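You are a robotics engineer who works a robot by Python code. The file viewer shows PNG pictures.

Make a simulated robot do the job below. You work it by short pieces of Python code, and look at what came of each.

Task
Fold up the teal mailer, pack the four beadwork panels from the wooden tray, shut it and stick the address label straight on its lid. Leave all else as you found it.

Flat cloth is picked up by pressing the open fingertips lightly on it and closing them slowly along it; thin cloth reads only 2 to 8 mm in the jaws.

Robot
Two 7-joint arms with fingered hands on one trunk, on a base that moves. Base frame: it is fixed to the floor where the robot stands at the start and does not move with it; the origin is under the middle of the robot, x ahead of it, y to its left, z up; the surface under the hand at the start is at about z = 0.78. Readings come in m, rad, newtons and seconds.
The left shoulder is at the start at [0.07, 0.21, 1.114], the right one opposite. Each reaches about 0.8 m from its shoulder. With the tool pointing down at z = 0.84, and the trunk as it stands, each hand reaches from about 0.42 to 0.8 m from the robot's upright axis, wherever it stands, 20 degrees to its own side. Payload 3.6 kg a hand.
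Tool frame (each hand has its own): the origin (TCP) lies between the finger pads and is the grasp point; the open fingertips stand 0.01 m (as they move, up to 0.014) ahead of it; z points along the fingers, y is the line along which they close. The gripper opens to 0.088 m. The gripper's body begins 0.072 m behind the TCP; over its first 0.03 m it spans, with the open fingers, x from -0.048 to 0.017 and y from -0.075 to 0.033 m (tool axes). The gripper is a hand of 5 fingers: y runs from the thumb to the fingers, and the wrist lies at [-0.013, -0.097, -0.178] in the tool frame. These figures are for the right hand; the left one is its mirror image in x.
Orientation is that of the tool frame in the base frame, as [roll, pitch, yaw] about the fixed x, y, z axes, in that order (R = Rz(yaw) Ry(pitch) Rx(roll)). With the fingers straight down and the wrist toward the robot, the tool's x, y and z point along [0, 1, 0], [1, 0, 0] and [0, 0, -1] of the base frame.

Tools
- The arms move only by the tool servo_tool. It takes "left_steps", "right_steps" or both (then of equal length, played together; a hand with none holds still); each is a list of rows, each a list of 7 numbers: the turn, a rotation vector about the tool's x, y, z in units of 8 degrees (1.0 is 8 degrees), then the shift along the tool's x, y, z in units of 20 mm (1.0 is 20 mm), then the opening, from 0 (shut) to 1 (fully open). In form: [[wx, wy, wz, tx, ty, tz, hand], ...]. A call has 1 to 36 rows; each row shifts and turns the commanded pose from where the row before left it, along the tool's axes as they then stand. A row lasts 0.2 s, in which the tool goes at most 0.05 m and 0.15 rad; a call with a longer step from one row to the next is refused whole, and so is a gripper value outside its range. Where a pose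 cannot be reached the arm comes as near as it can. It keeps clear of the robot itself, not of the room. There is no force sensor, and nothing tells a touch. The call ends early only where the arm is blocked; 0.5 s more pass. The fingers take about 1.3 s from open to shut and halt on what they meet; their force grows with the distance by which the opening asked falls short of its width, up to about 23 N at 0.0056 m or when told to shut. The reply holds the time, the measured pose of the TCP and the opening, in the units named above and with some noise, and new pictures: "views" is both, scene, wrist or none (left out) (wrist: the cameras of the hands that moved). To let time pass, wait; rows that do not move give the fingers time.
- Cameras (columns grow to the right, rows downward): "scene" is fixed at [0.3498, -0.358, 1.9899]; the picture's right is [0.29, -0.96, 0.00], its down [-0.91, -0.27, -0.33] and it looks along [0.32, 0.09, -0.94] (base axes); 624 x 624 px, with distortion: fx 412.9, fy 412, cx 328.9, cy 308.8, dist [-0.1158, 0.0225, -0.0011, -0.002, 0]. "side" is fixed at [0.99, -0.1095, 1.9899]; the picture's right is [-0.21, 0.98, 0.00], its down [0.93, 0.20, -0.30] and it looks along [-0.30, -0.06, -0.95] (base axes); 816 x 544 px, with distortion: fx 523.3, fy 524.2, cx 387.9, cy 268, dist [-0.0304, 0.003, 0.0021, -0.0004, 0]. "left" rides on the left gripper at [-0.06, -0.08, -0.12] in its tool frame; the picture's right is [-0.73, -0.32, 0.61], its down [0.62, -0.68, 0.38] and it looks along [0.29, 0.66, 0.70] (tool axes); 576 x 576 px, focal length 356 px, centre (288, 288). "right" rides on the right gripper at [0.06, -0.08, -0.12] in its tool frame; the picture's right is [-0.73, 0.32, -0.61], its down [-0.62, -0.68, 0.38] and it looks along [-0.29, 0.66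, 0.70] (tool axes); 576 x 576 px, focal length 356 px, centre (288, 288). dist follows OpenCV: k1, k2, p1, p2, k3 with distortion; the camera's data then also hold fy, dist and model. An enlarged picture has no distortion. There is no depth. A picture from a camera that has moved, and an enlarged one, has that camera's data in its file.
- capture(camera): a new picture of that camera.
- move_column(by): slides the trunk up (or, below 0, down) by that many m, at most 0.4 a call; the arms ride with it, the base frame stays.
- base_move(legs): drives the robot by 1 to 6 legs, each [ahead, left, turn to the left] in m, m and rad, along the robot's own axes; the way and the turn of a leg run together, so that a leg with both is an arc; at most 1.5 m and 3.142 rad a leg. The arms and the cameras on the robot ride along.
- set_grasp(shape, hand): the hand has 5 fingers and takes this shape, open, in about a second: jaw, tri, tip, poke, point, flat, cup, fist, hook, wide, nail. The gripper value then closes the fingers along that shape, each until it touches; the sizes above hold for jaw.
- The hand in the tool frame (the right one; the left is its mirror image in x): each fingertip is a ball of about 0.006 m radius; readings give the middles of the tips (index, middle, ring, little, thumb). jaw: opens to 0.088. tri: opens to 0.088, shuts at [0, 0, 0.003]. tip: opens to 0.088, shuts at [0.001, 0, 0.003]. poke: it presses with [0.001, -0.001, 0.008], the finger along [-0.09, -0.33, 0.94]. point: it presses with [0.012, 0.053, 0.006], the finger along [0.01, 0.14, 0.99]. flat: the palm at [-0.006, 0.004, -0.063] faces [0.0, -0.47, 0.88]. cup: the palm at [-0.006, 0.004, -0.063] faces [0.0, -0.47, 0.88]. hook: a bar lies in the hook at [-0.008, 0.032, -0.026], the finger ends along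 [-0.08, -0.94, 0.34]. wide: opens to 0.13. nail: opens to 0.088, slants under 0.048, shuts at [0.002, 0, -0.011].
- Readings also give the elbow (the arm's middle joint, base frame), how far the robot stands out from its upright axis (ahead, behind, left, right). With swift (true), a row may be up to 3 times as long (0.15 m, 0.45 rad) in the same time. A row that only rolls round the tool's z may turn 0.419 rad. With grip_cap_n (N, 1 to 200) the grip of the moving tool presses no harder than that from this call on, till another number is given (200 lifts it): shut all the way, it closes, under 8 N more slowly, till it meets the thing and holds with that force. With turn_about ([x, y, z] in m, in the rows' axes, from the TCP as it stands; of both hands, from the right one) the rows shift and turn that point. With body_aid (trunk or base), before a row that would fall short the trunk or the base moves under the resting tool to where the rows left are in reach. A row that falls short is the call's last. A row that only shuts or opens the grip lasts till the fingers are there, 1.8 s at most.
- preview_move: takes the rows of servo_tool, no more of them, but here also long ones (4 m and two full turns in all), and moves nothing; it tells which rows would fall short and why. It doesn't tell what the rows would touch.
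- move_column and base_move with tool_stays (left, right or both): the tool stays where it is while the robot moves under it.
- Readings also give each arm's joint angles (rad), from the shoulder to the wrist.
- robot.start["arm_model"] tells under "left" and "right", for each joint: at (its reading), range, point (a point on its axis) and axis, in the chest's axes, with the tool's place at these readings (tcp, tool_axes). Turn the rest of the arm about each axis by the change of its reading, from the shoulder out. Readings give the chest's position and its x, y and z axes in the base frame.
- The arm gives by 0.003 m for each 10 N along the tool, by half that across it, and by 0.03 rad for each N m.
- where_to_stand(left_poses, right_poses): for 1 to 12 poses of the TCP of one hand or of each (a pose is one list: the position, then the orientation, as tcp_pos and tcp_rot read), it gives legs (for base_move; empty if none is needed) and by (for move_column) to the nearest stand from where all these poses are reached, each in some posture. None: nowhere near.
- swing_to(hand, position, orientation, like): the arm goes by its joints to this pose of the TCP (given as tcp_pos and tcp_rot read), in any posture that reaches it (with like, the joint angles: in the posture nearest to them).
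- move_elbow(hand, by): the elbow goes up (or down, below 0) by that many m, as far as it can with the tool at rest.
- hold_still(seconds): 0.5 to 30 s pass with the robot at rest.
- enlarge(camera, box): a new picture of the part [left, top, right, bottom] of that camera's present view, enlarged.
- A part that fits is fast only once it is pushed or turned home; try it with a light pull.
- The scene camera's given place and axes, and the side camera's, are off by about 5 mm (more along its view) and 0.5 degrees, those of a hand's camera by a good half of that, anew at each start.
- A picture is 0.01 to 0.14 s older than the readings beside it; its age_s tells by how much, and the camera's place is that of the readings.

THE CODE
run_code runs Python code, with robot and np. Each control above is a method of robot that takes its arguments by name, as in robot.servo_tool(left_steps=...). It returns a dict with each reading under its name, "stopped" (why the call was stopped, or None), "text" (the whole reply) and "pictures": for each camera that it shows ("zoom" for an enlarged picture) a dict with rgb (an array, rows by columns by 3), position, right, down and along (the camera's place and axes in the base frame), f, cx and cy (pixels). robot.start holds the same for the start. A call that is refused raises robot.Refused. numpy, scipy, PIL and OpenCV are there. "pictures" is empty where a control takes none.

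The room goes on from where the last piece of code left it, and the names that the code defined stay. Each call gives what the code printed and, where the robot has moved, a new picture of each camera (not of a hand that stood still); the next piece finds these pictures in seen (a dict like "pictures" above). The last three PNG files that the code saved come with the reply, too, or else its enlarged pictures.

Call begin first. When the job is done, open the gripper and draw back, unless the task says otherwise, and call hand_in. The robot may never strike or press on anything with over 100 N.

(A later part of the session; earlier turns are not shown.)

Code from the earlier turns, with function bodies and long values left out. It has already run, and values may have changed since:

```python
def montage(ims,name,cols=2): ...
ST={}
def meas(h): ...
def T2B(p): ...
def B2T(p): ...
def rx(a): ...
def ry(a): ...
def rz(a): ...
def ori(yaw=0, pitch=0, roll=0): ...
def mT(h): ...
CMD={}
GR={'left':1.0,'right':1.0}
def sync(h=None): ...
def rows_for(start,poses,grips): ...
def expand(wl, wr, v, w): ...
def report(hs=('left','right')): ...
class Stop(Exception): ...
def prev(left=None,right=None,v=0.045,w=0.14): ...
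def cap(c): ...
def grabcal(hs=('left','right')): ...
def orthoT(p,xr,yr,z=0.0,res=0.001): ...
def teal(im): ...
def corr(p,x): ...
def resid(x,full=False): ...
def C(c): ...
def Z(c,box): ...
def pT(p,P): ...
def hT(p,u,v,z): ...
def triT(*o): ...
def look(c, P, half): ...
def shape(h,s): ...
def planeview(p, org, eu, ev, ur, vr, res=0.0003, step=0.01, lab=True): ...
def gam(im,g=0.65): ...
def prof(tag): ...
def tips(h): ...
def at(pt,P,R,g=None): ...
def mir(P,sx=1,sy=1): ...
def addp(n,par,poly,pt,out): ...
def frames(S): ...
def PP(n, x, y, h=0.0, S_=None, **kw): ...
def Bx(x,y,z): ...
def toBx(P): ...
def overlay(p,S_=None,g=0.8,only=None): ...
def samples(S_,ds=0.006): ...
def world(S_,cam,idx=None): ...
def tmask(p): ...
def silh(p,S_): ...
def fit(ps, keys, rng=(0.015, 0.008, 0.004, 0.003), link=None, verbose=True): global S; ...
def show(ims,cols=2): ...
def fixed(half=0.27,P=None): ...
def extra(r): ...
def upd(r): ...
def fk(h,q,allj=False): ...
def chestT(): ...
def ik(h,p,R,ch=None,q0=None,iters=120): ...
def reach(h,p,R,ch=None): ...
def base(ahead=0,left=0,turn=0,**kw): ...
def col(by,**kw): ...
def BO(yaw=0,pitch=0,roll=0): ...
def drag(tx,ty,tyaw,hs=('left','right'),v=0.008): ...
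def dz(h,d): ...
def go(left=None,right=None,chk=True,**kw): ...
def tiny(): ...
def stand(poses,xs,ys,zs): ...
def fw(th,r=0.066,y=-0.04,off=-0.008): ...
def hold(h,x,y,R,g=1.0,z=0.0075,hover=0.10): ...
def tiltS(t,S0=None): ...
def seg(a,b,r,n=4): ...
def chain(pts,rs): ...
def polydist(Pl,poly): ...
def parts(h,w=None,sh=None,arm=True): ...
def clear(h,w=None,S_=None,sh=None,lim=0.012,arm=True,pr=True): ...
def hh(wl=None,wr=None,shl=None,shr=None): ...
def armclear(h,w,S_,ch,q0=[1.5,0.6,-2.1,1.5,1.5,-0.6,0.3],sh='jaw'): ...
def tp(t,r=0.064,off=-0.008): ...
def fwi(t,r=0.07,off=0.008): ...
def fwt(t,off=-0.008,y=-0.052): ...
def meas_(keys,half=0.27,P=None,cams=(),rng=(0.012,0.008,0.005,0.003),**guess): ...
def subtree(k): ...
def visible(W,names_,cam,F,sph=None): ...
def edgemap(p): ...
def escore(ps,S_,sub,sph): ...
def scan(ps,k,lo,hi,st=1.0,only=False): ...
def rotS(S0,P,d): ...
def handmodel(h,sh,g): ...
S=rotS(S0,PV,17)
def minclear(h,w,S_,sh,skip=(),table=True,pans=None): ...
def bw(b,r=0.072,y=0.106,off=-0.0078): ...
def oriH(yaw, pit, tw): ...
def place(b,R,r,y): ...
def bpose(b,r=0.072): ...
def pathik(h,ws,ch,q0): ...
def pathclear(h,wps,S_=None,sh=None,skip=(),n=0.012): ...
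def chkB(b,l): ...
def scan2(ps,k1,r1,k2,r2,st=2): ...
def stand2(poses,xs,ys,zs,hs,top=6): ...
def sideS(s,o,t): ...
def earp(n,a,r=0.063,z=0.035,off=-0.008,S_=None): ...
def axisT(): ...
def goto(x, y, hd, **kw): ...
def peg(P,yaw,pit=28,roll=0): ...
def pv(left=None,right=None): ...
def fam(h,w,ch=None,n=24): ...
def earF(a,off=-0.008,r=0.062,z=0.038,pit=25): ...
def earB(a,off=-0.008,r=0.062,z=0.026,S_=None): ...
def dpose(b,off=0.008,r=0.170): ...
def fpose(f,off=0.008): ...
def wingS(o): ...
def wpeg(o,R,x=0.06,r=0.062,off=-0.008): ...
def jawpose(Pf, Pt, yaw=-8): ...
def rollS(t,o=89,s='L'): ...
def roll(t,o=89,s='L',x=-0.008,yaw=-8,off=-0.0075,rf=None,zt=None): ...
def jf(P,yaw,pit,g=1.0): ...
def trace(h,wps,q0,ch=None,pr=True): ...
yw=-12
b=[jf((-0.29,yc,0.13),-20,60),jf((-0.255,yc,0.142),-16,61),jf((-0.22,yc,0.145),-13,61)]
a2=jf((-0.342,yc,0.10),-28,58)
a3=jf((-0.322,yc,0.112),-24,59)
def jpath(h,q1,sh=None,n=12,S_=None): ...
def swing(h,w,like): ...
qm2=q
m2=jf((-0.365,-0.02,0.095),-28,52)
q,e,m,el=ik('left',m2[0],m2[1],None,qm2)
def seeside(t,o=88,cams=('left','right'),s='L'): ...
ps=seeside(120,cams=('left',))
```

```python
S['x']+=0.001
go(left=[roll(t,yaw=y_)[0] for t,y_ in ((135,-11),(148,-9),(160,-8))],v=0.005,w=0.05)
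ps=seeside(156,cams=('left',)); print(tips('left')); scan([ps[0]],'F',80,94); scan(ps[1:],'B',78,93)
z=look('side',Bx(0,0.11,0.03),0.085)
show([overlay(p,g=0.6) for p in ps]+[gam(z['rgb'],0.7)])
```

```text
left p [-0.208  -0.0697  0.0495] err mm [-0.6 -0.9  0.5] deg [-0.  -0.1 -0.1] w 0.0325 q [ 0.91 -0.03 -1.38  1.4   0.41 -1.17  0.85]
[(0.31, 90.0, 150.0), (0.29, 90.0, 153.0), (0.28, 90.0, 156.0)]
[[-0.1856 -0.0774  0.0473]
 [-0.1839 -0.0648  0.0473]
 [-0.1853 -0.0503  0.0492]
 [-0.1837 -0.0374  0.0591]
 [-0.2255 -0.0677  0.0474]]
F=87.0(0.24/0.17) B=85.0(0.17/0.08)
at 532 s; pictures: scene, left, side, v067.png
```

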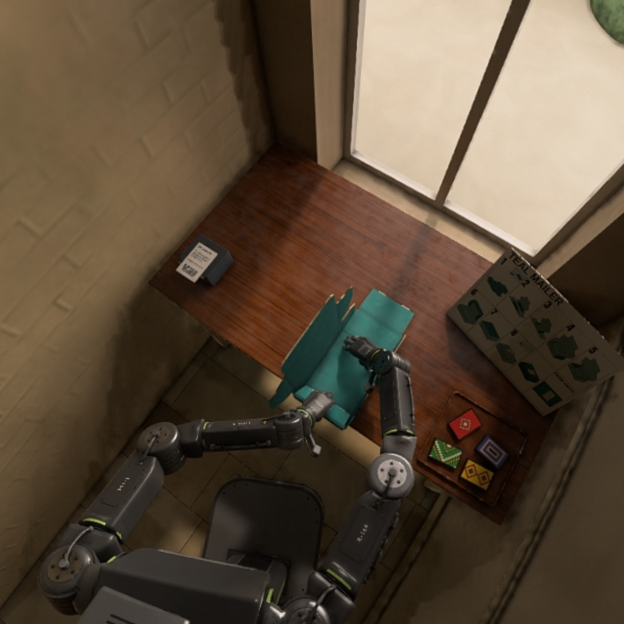

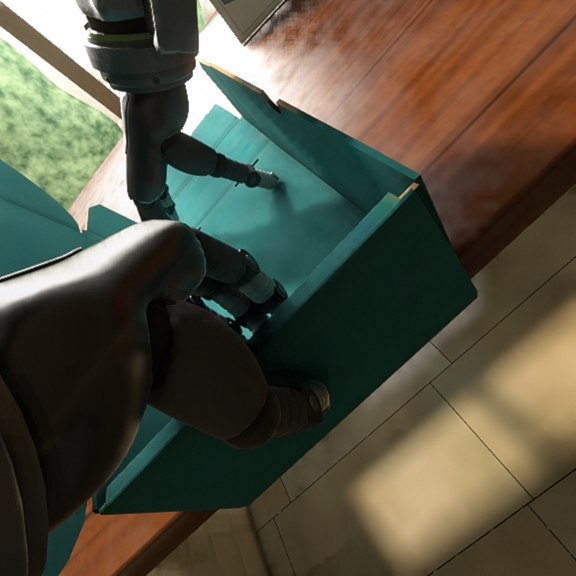

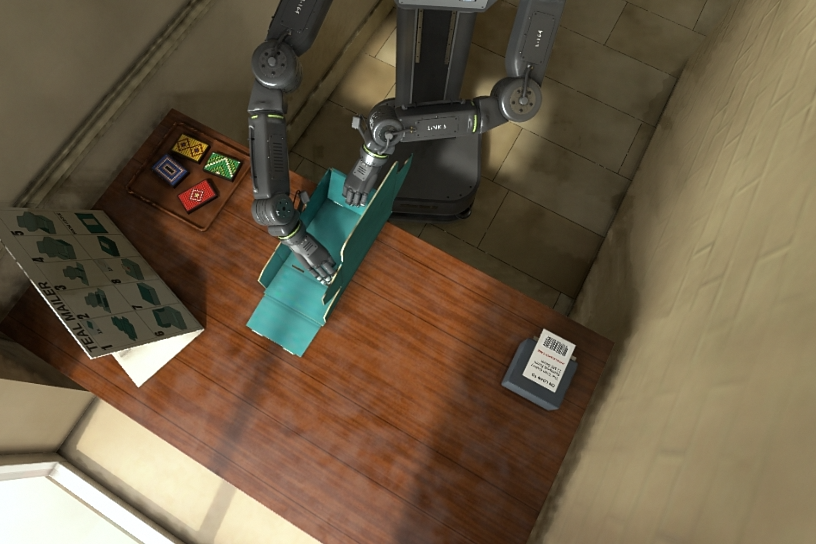

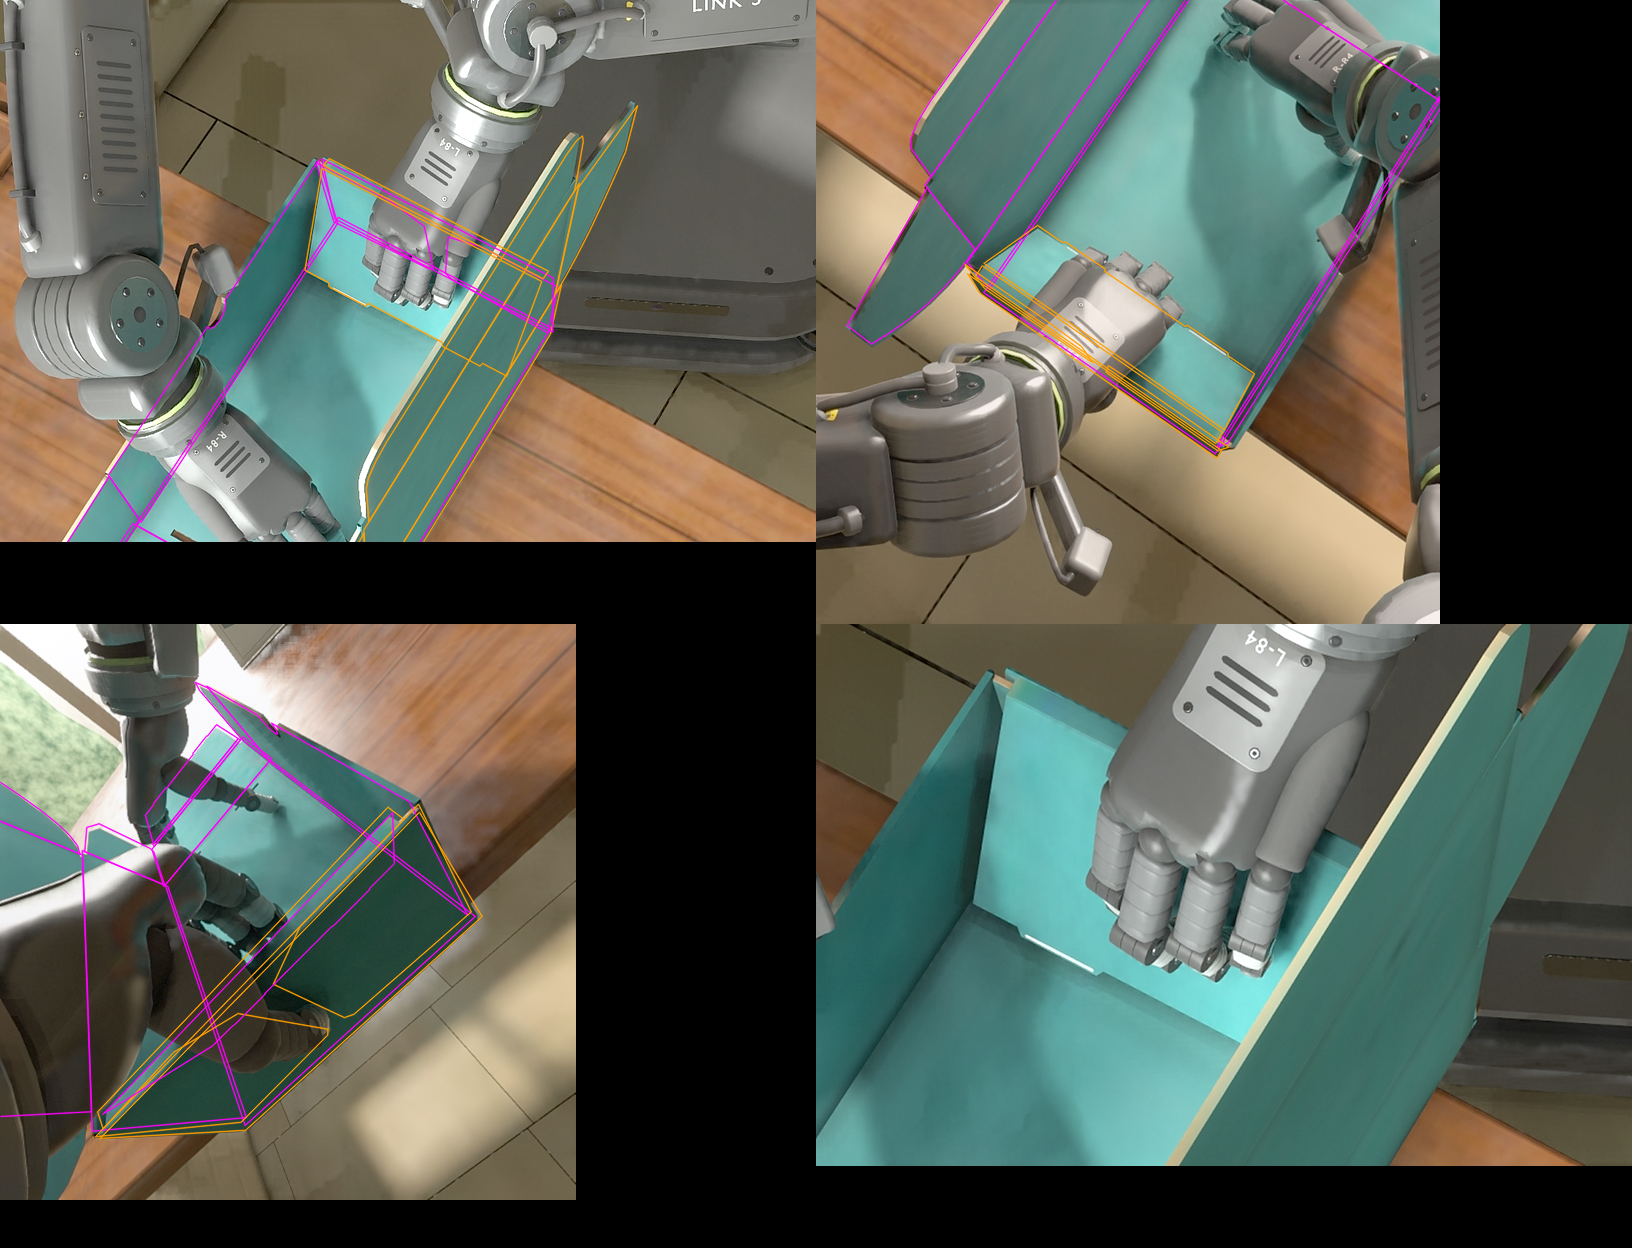

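```python
upd(robot.hold_still(seconds=0.5)); print(GR['left'],ST['left_gripper_width'])
for t in (168,176):
    go(left=[roll(t,yaw=-7)[0]],v=0.003,w=0.05); upd(robot.hold_still(seconds=0.5)); print(GR['left'],ST['left_gripper_width'],np.round(toBx(tips('left')[0]),4),np.round(toBx(tips('left')[4]),4))
ps=seeside(168,cams=('left',)); scan([ps[0]],'F',80,94); scan(ps[1:],'B',78,93)
z=look('side',Bx(0,0.11,0.03),0.085)
show([overlay(p,g=0.6) for p in ps]+[gam(z['rgb'],0.7)])
```

```text
0.2959590181923028 0.0284
left p [-0.2122 -0.0714  0.0502] err mm [-1.7 -1.9  4.8] deg [-0.   0.2 -0.3] w 0.0217 q [ 0.9  -0.02 -1.39  1.41  0.4  -1.18  0.87]
0.22271684342201667 0.0211 [-0.0143  0.1005  0.047 ] [-0.0061  0.1309  0.0489]
left p [-0.2125 -0.0716  0.0477] err mm [ 1.  -1.7  4.9] deg [ 0.  -0.6 -0.4] w 0.0202 q [ 0.9  -0.03 -1.39  1.41  0.4  -1.19  0.87]
0.14797395299253546 0.0201 [-0.0135  0.1026  0.0453] [-0.007   0.1297  0.0461]
[(0.26, 90.0, 165.0), (0.26, 90.0, 162.0), (0.25, 88.0, 165.0)]
F=87.0(0.25/0.17) B=85.0(0.15/0.08)
at 535 s; pictures: scene, left, side, v068.png
```

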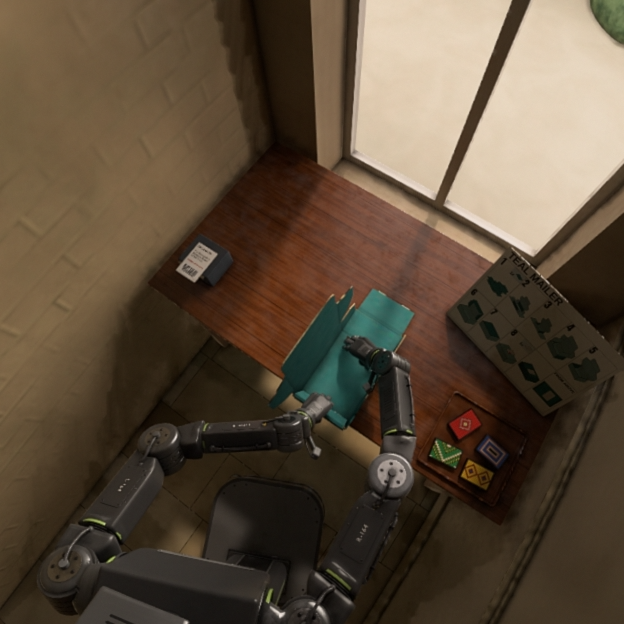

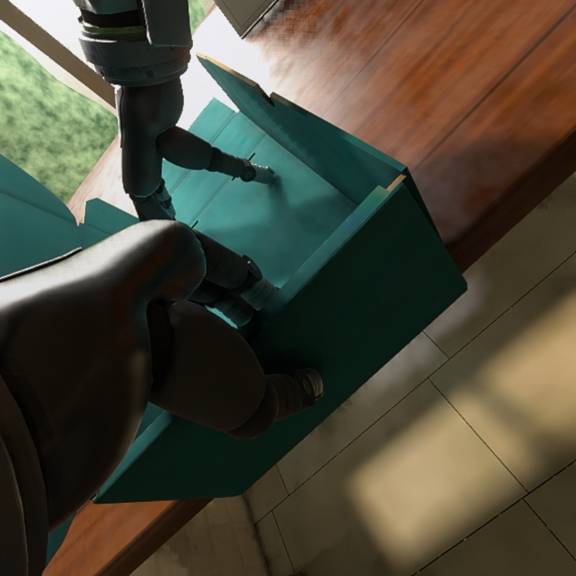

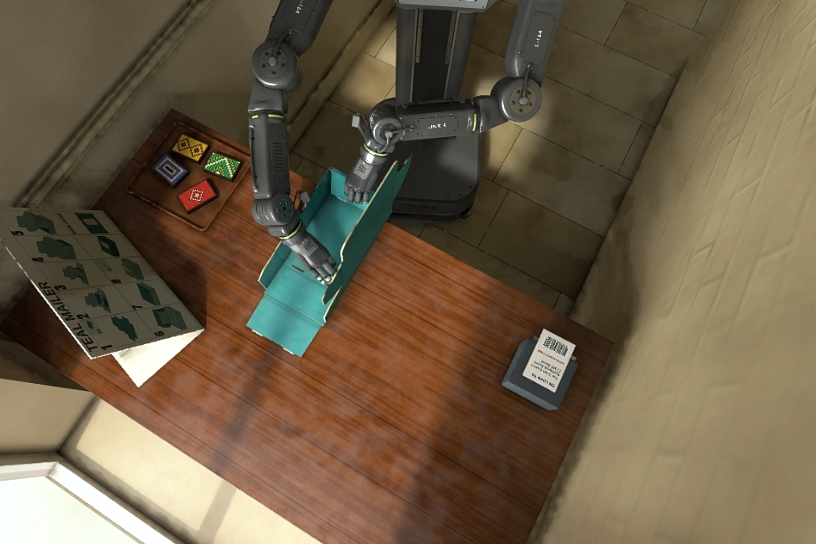

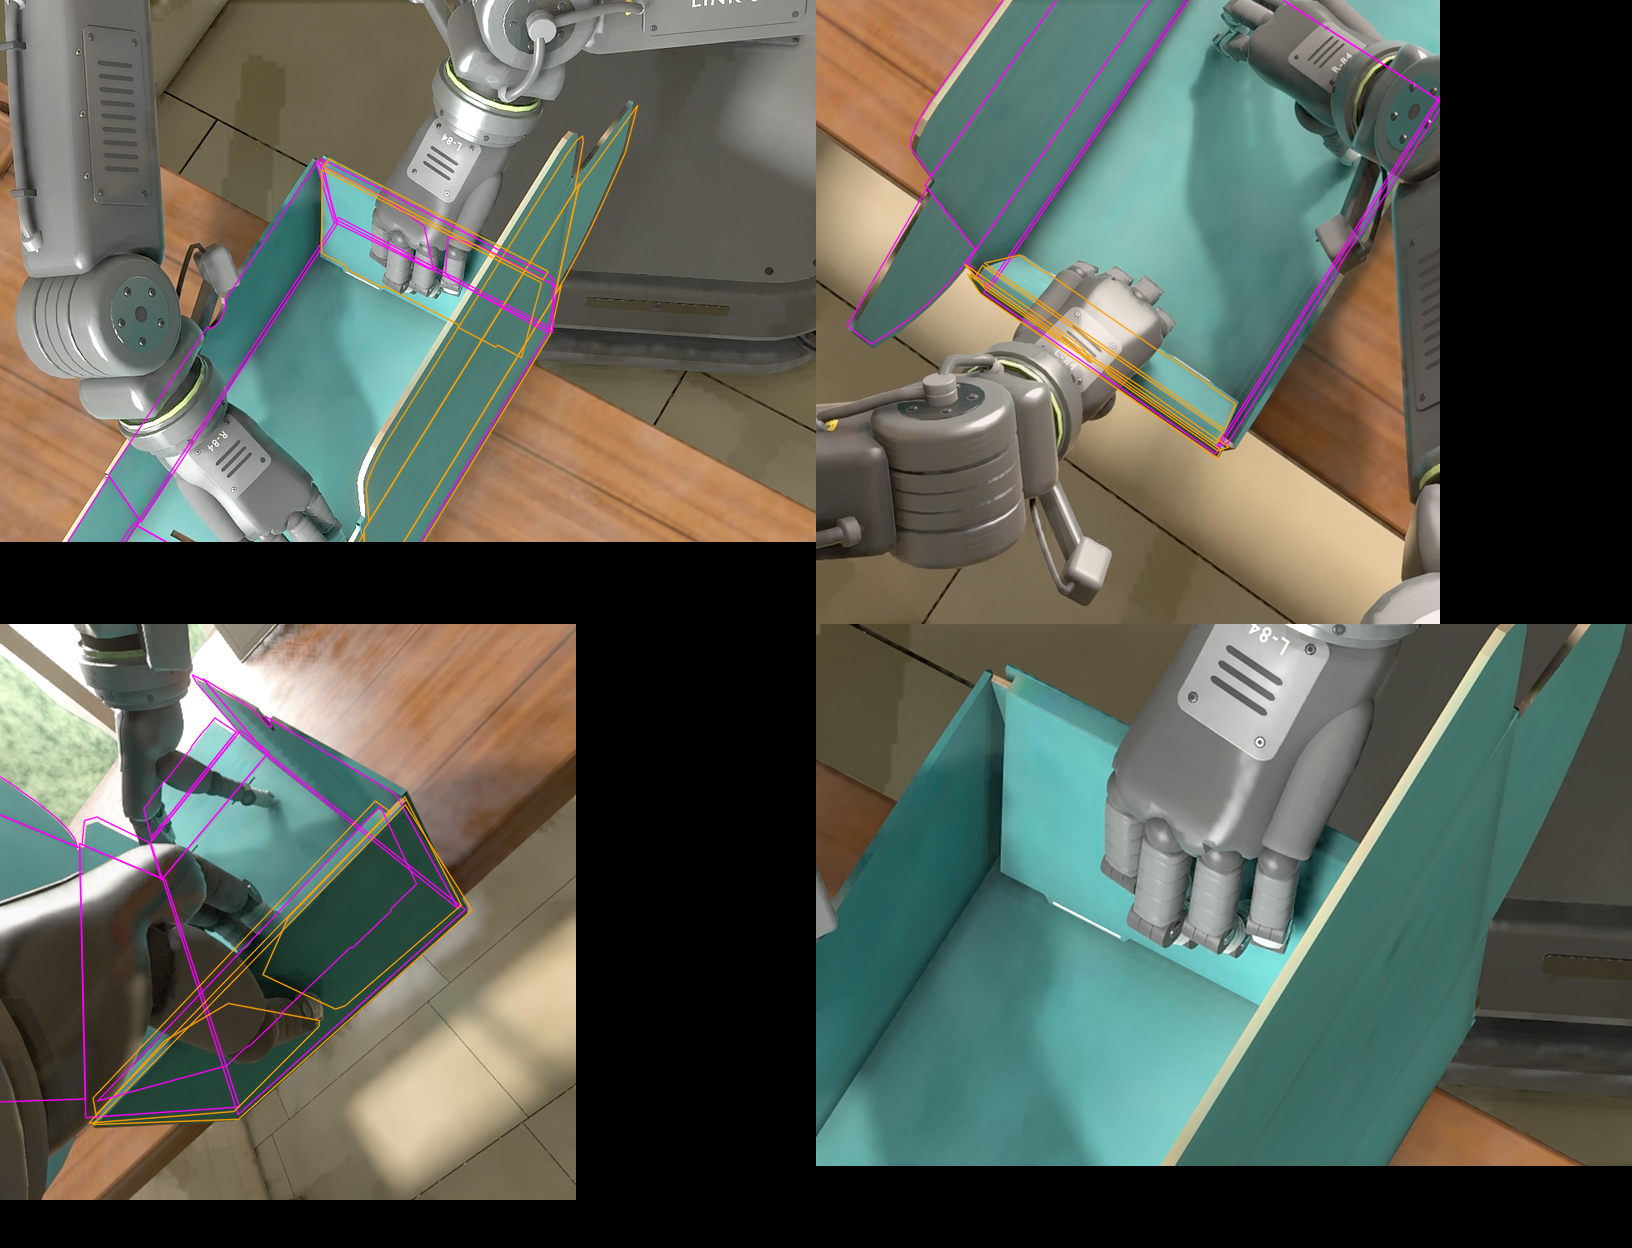

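```python
for d in (0.004,0.003,0.002):
    go(left=[dz('left',d)],v=0.002); upd(robot.hold_still(seconds=0.5)); print(GR['left'],ST['left_gripper_width'],np.round(toBx(tips('left')[0]),4),np.round(toBx(tips('left')[4]),4))
z=look('side',Bx(-0.04,0.11,0.03),0.05); z2=look('scene',Bx(-0.04,0.11,0.03),0.06); pl=C('left'); uv=pT(pl,Bx(-0.07,0.12,0.08)); z3=Z('left',[uv[0]-70,uv[1]-70,uv[0]+70,uv[1]+70])
show([gam(z['rgb'],0.7),gam(z2['rgb'],0.7),gam(z3['rgb'],0.6),overlay(pl,g=0.6)])
```

```text
left p [-0.2128 -0.0716  0.0482] err mm [ 0.8 -1.6  1.4] deg [ 0.  -0.2 -0.1] w 0.0199 q [ 0.9  -0.03 -1.38  1.42  0.4  -1.19  0.87]
0.14797395299253546 0.0195 [-0.0134  0.1026  0.0467] [-0.007   0.1297  0.0477]
left p [-0.2127 -0.0717  0.0497] err mm [ 0.9 -1.7 -0.1] deg [ 0.2 -0.1 -0.3] w 0.0191 q [ 0.9  -0.03 -1.38  1.42  0.4  -1.2   0.86]
0.14797395299253546 0.0191 [-0.0134  0.1018  0.0468] [-0.0069  0.1289  0.0479]
left p [-0.212  -0.0717  0.0498] err mm [ 1.6 -1.7 -2. ] deg [ 0.1 -0.  -0.2] w 0.0189 q [ 0.9  -0.03 -1.38  1.42  0.4  -1.2   0.86]
0.14797395299253546 0.0189 [-0.0127  0.1022  0.0472] [-0.0063  0.1293  0.0483]
at 539 s; pictures: scene, side, v069.png
```

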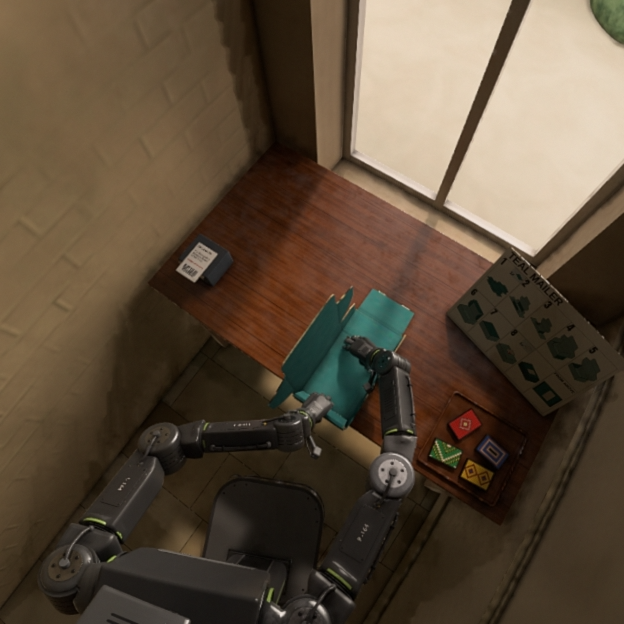

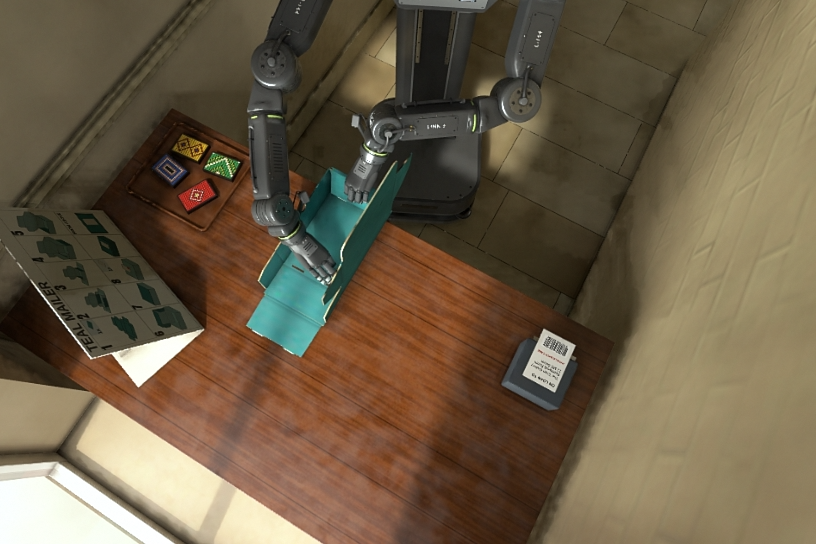

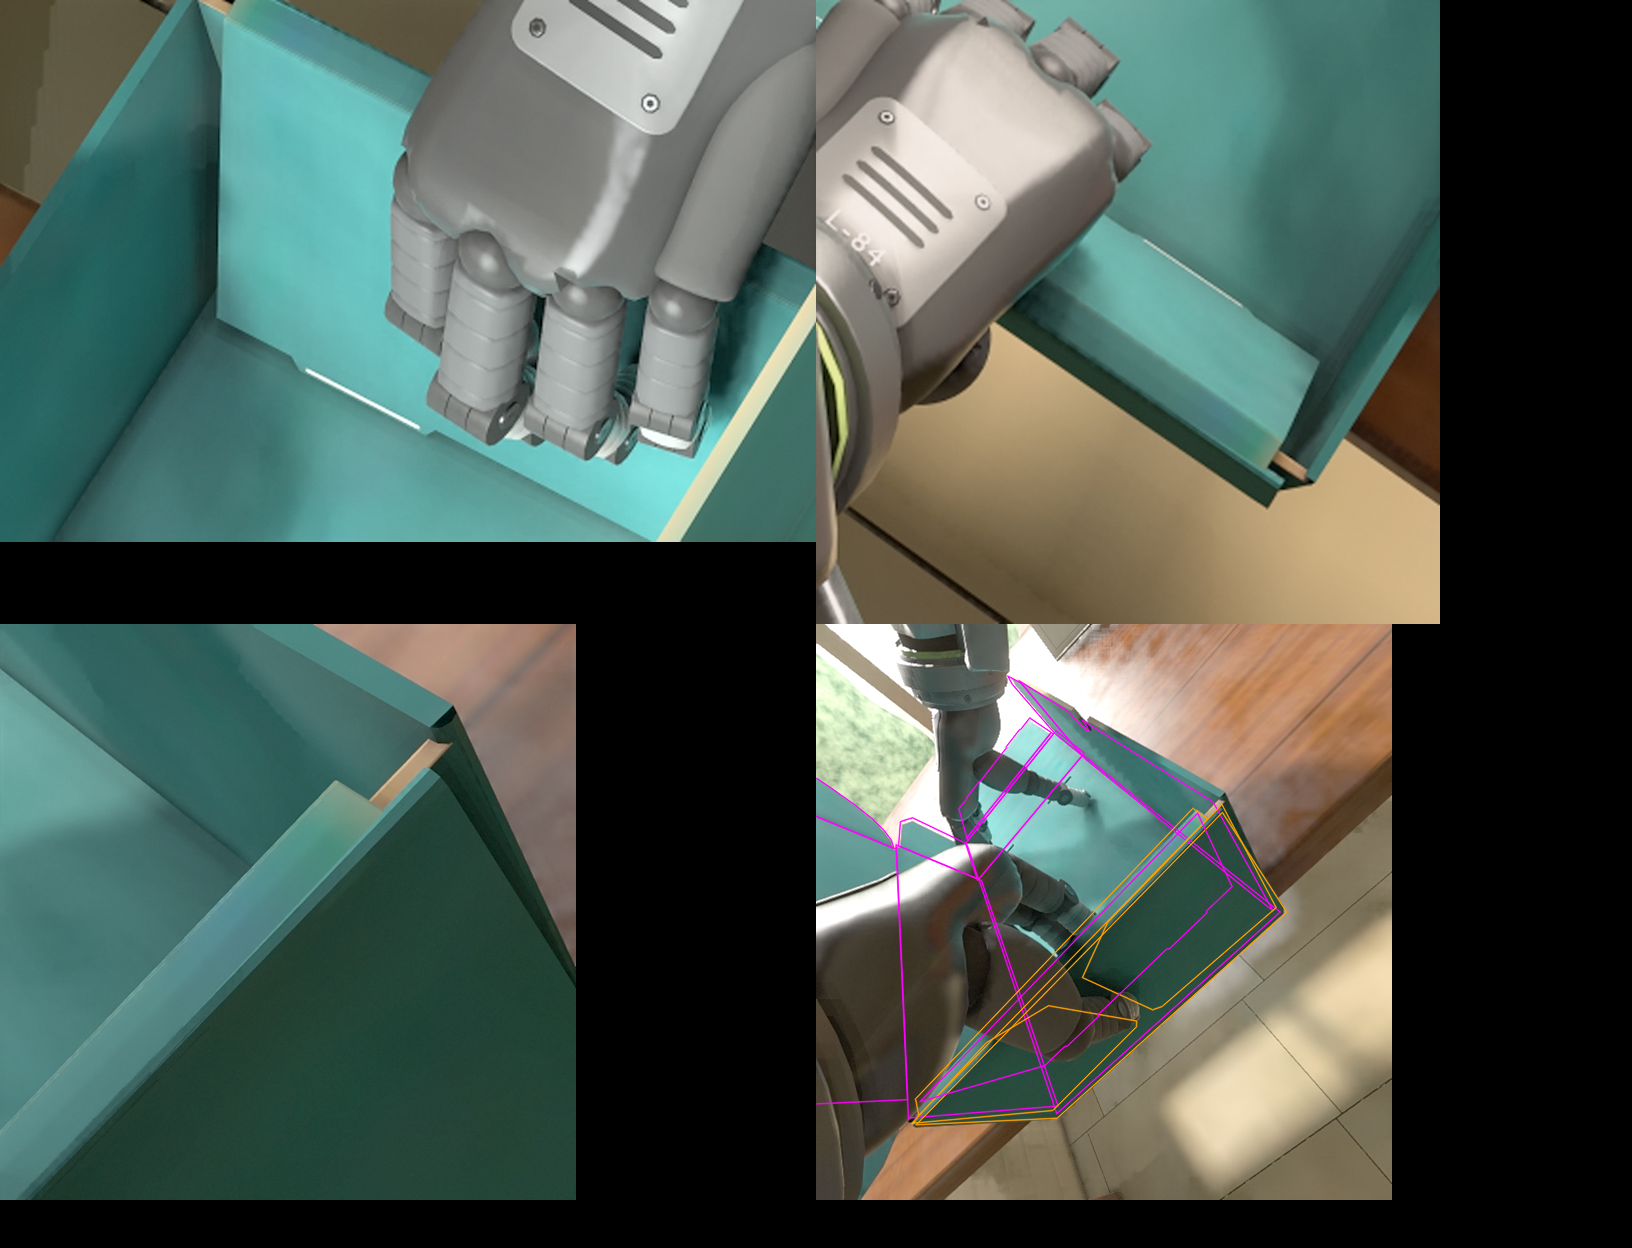

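```python
go(left=[(None,None,0.0)])
for i in range(3):
    upd(robot.hold_still(seconds=0.7)); print(ST['left_gripper_width'],np.round(toBx(tips('left')[0]),4),np.round(toBx(tips('left')[4]),4))
print(ST['text']); report()
z=look('side',Bx(-0.04,0.11,0.03),0.05); z2=look('scene',Bx(-0.04,0.11,0.03),0.06)
show([gam(z['rgb'],0.7),gam(z2['rgb'],0.7)])
```

```text
left p [-0.2122 -0.071   0.0497] err mm [ 1.4 -1.1 -2.1] deg [ 0.1 -0.  -0.2] w 0.0192 q [ 0.9  -0.03 -1.38  1.42  0.4  -1.2   0.86]
0.0192 [-0.0133  0.1033  0.0481] [-0.0065  0.1294  0.0482]
0.0176 [-0.0143  0.1031  0.0472] [-0.0064  0.1293  0.0482]
0.0174 [-0.0138  0.1038  0.0477] [-0.0065  0.1295  0.0484]
time: 541.8
left_tcp_pos: [0.451, -0.3028, 0.8299]
left_tcp_rot: [-3.132, -0.001, 1.149]
left_gripper_width: 0.0174
left_shape: jaw
left_fingertips: [[-0.0044, 0.0152, 0.002], [0.0109, 0.0136, 0.0014], [0.0234, 0.0123, -0.0009], [0.0356, 0.0143, -0.0095], [-0.0003, -0.0112, 0.0016]]
left_joint angles: [0.899, -0.026, -1.381, 1.419, 0.405, -1.201, 0.862]
left_elbow: [0.2464, 0.0128, 1.0066]
right_tcp_pos: [0.6371, -0.3545, 0.792]
right_tcp_rot: [3.127, 0.006, 2.64]
right_gripper_width: 0.0859
right_shape: jaw
right_fingertips: [[0.0052, 0.0504, 0.0012], [-0.0095, 0.05, 0.004], [-0.0235, 0.0502, -0.0002], [-0.0357, 0.0473, -0.0157], [0.0003, -0.0508, 0.0008]]
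right_joint angles: [1.169, 0.518, -1.58, 0.632, 2.199, -0.787, -1.196]
right_elbow: [0.3308, -0.4862, 1.0825]
trunk travel left (down, up): [-0.73, 0.21]
robot x, y, heading: [-0.0397, -0.2048, 0.145]
stands out: [0.715, 0.267, 0.267, 0.408]
chest position: [-0.039, -0.2025, 1.1942]
chest axes: [[0.9898, 0.1424, -0.0013], [-0.1424, 0.9898, 0.0005], [0.0013, -0.0004, 1.0]]
left p [-0.2125 -0.0711  0.0499] err mm [ 1.1 -1.1 -1.9] deg [ 0.1 -0.  -0.2] w 0.0174 q [ 0.9  -0.03 -1.38  1.42  0.4  -1.2   0.86]
right p [-0.0194 -0.0661  0.012 ] err mm [1.9 2.8 8. ] deg [ 2.  -0.8  0.3] w 0.0859 q [ 1.17  0.52 -1.58  0.63  2.2  -0.79 -1.2 ]
at 542 s; pictures: scene, side, v070.png
```

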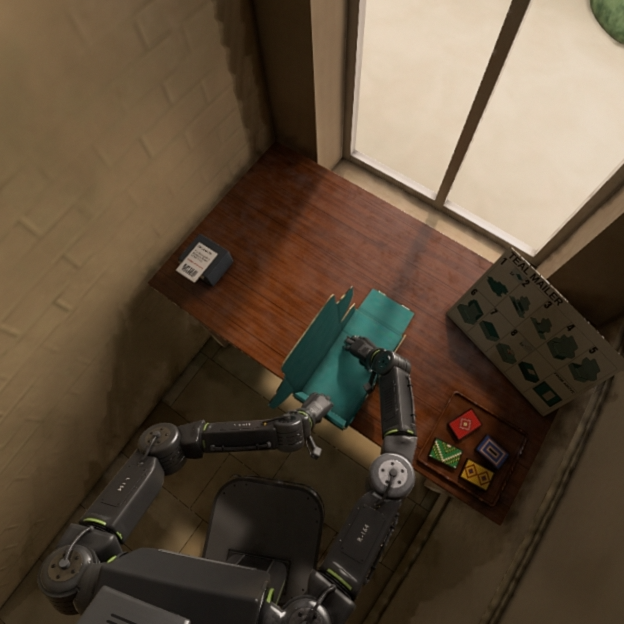

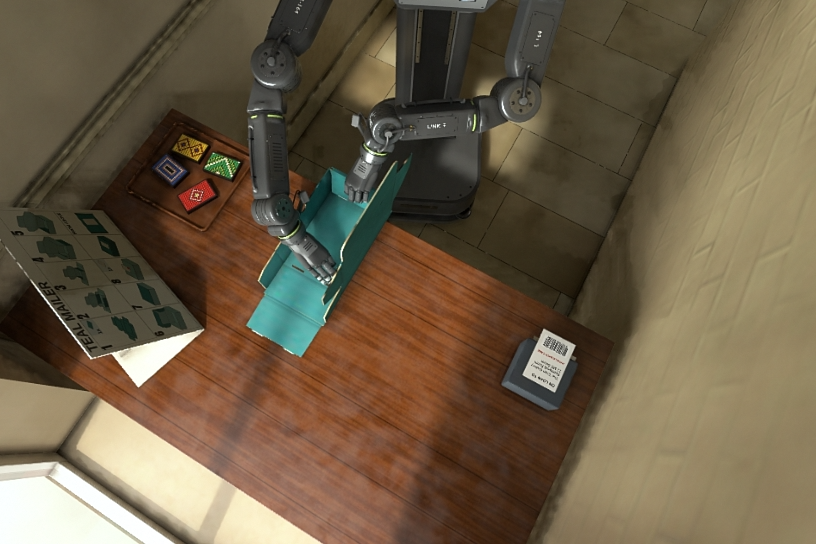

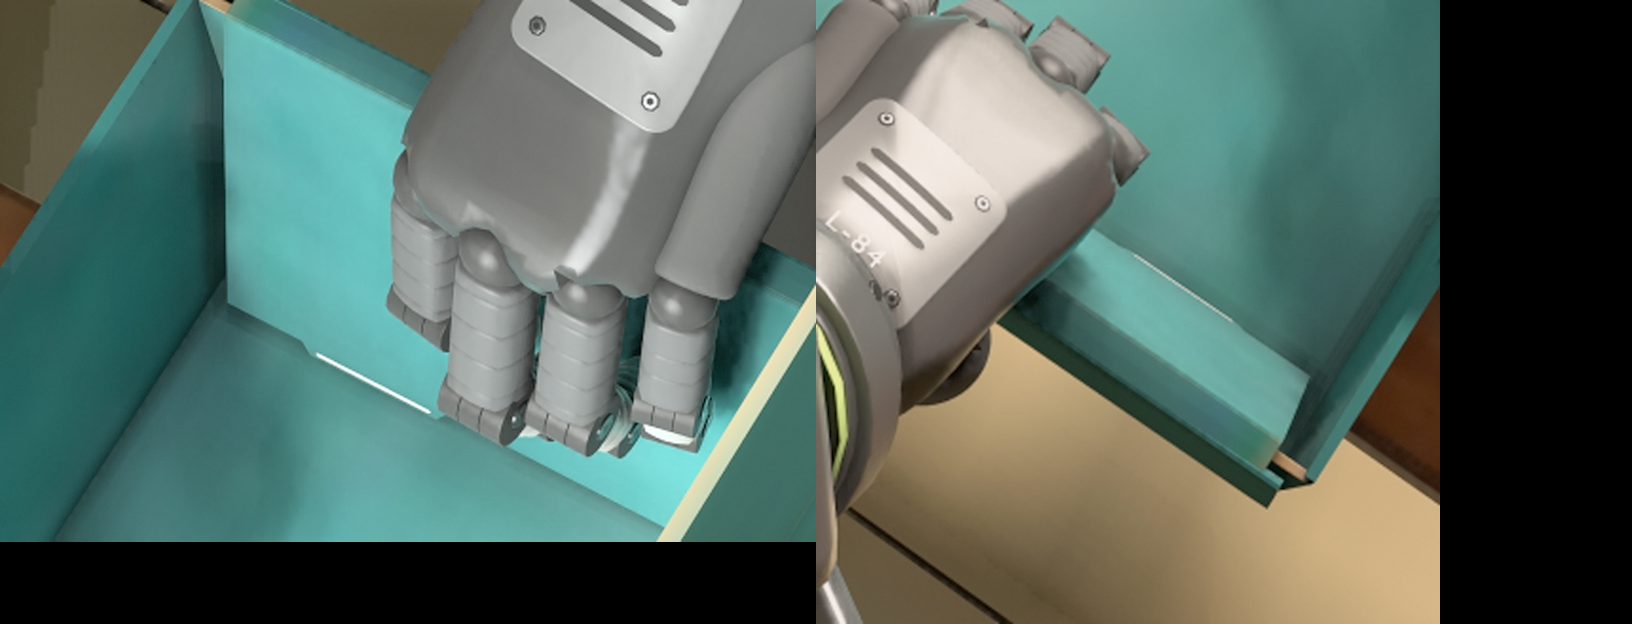

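```python
def tabpos(z,uv): return np.round(toBx(hT(z,uv[0],uv[1],0.004)),4)
print(tabpos(z,(372,383)))
pc,Rc=CMD['left']
for d in (5,10,15):
    go(left=[(pc+[0,0,-0.001],ry(-d)@Rc,0.0)],w=0.03); upd(robot.hold_still(seconds=0.6)); print(d,ST['left_gripper_width'],np.round(toBx(tips('left')[0]),4),np.round(toBx(tips('left')[4]),4))
    if ST['left_gripper_width']<0.0115: break
z=look('side',Bx(-0.04,0.11,0.03),0.05); z2=look('scene',Bx(-0.04,0.11,0.03),0.06)
show([gam(z['rgb'],0.7),gam(z2['rgb'],0.7)])
```

```text
[-0.0437  0.097   0.004 ]
left p [-0.2131 -0.0726  0.0505] err mm [ 0.5 -2.7 -0.3] deg [-0.   0.1 -0.2] w 0.0165 q [ 0.88  0.01 -1.41  1.48  0.31 -1.16  0.93]
5 0.0166 [-0.0153  0.1054  0.05  ] [-0.0079  0.1291  0.048 ]
left p [-0.2132 -0.0723  0.052 ] err mm [ 0.4 -2.3  1.2] deg [ 0.   0.1 -0.2] w 0.0156 q [ 0.86  0.03 -1.43  1.52  0.19 -1.13  0.98]
10 0.0154 [-0.0167  0.1063  0.0522] [-0.0072  0.1277  0.0492]
left p [-0.2144 -0.0724  0.0523] err mm [-0.8 -2.5  1.5] deg [-0.2  0.4 -0. ] w 0.0149 q [ 0.83  0.05 -1.45  1.56  0.07 -1.1   1.04]
15 0.0145 [-0.0154  0.1101  0.0532] [-0.0088  0.1266  0.0501]
at 548 s; pictures: scene, left, side, v071.png
```

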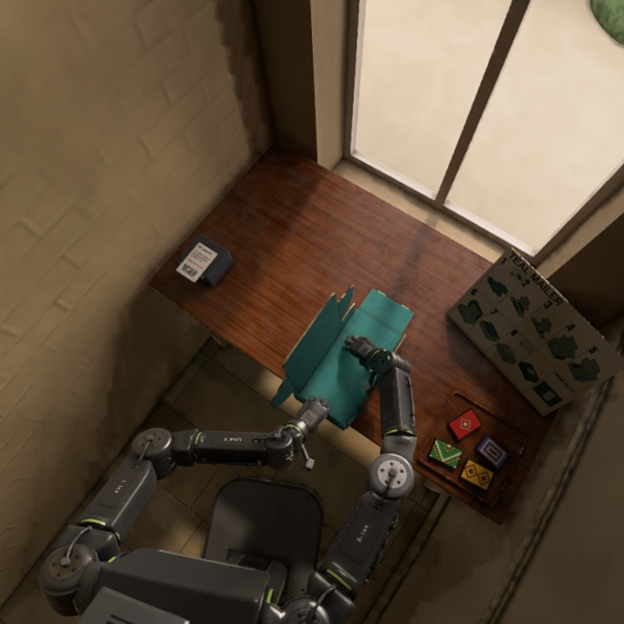

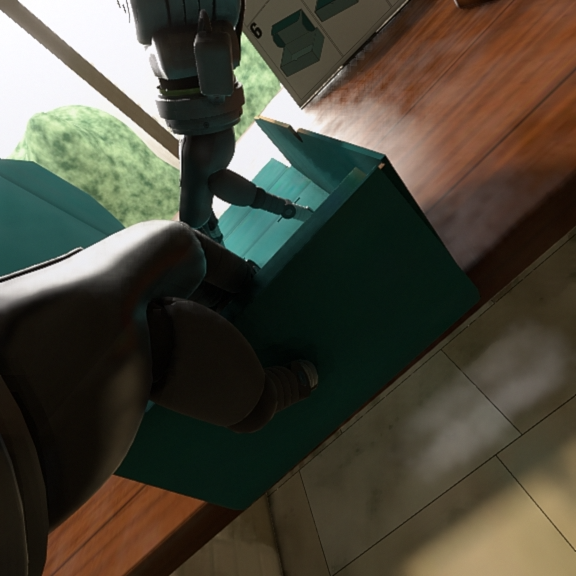

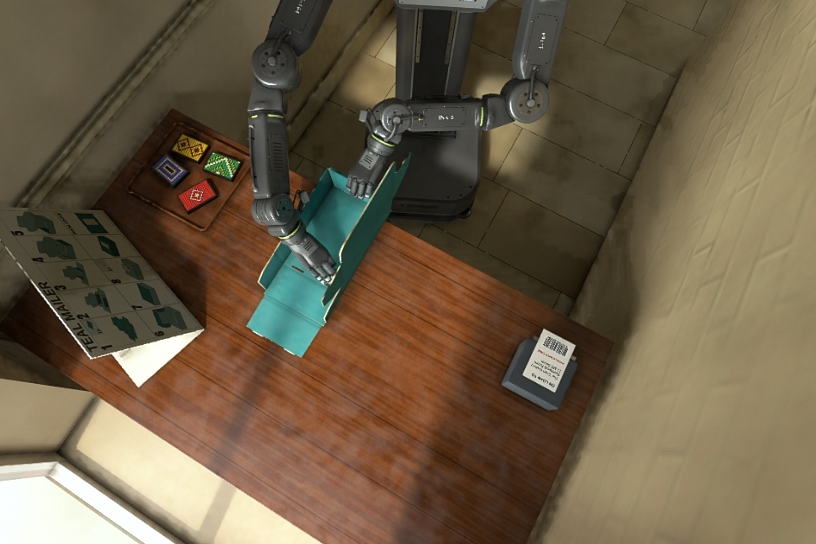

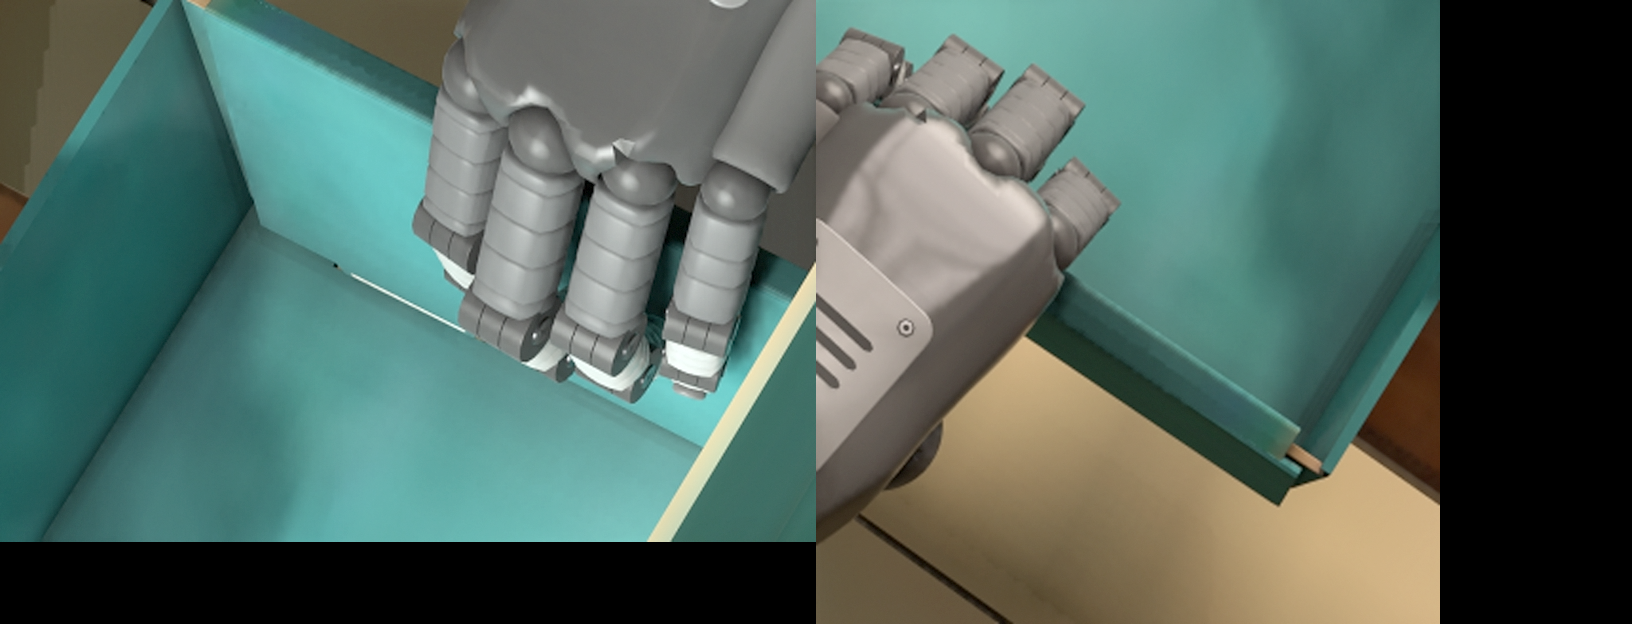

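```python
print(tabpos(z,(410,305)),tabpos(z,(335,266)),tabpos(z,(262,228)))
go(left=[(pc+[-0.001,0,-0.001],ry(-19)@Rc,0.0)],w=0.03); upd(robot.hold_still(seconds=0.8)); print(ST['left_gripper_width'],ST['left_fingertips'])
z=look('side',Bx(-0.05,0.11,0.01),0.03); ims=[gam(z['rgb'],0.7)]
go(left=[(pc+[-0.001,0,-0.003],ry(-8)@Rc,0.0)],w=0.03); upd(robot.hold_still(seconds=0.5)); print(ST['left_gripper_width'],ST['left_fingertips'])
z=look('side',Bx(-0.05,0.11,0.01),0.03); ims+=[gam(z['rgb'],0.7)]
show(ims)
```

```text
[-0.0458  0.1147  0.004 ] [-0.0626  0.1147  0.004 ] [-0.0791  0.1147  0.004 ]
left p [-0.2152 -0.0722  0.0525] err mm [-0.6 -2.3  1.7] deg [ 0.2  0.3 -0.1] w 0.0134 q [ 0.8   0.07 -1.46  1.58 -0.04 -1.08  1.08]
0.0118 [[-0.0023, 0.0101, 0.0027], [0.0083, 0.0099, 0.0015], [0.0227, 0.009, -0.0007], [0.036, 0.0108, -0.0104], [-0.0003, -0.0068, 0.0019]]
left p [-0.2147 -0.0721  0.0494] err mm [-0.1 -2.1  0.6] deg [ 0.1 -0.  -0.5] w 0.0123 q [ 0.87  0.02 -1.44  1.51  0.23 -1.14  0.97]
0.0108 [[-0.0029, 0.0083, 0.0013], [0.0092, 0.0085, 0.0013], [0.0234, 0.0074, -0.0017], [0.036, 0.0108, -0.0104], [0.0006, -0.0082, 0.0019]]
at 552 s; pictures: scene, left, side, v072.png
```

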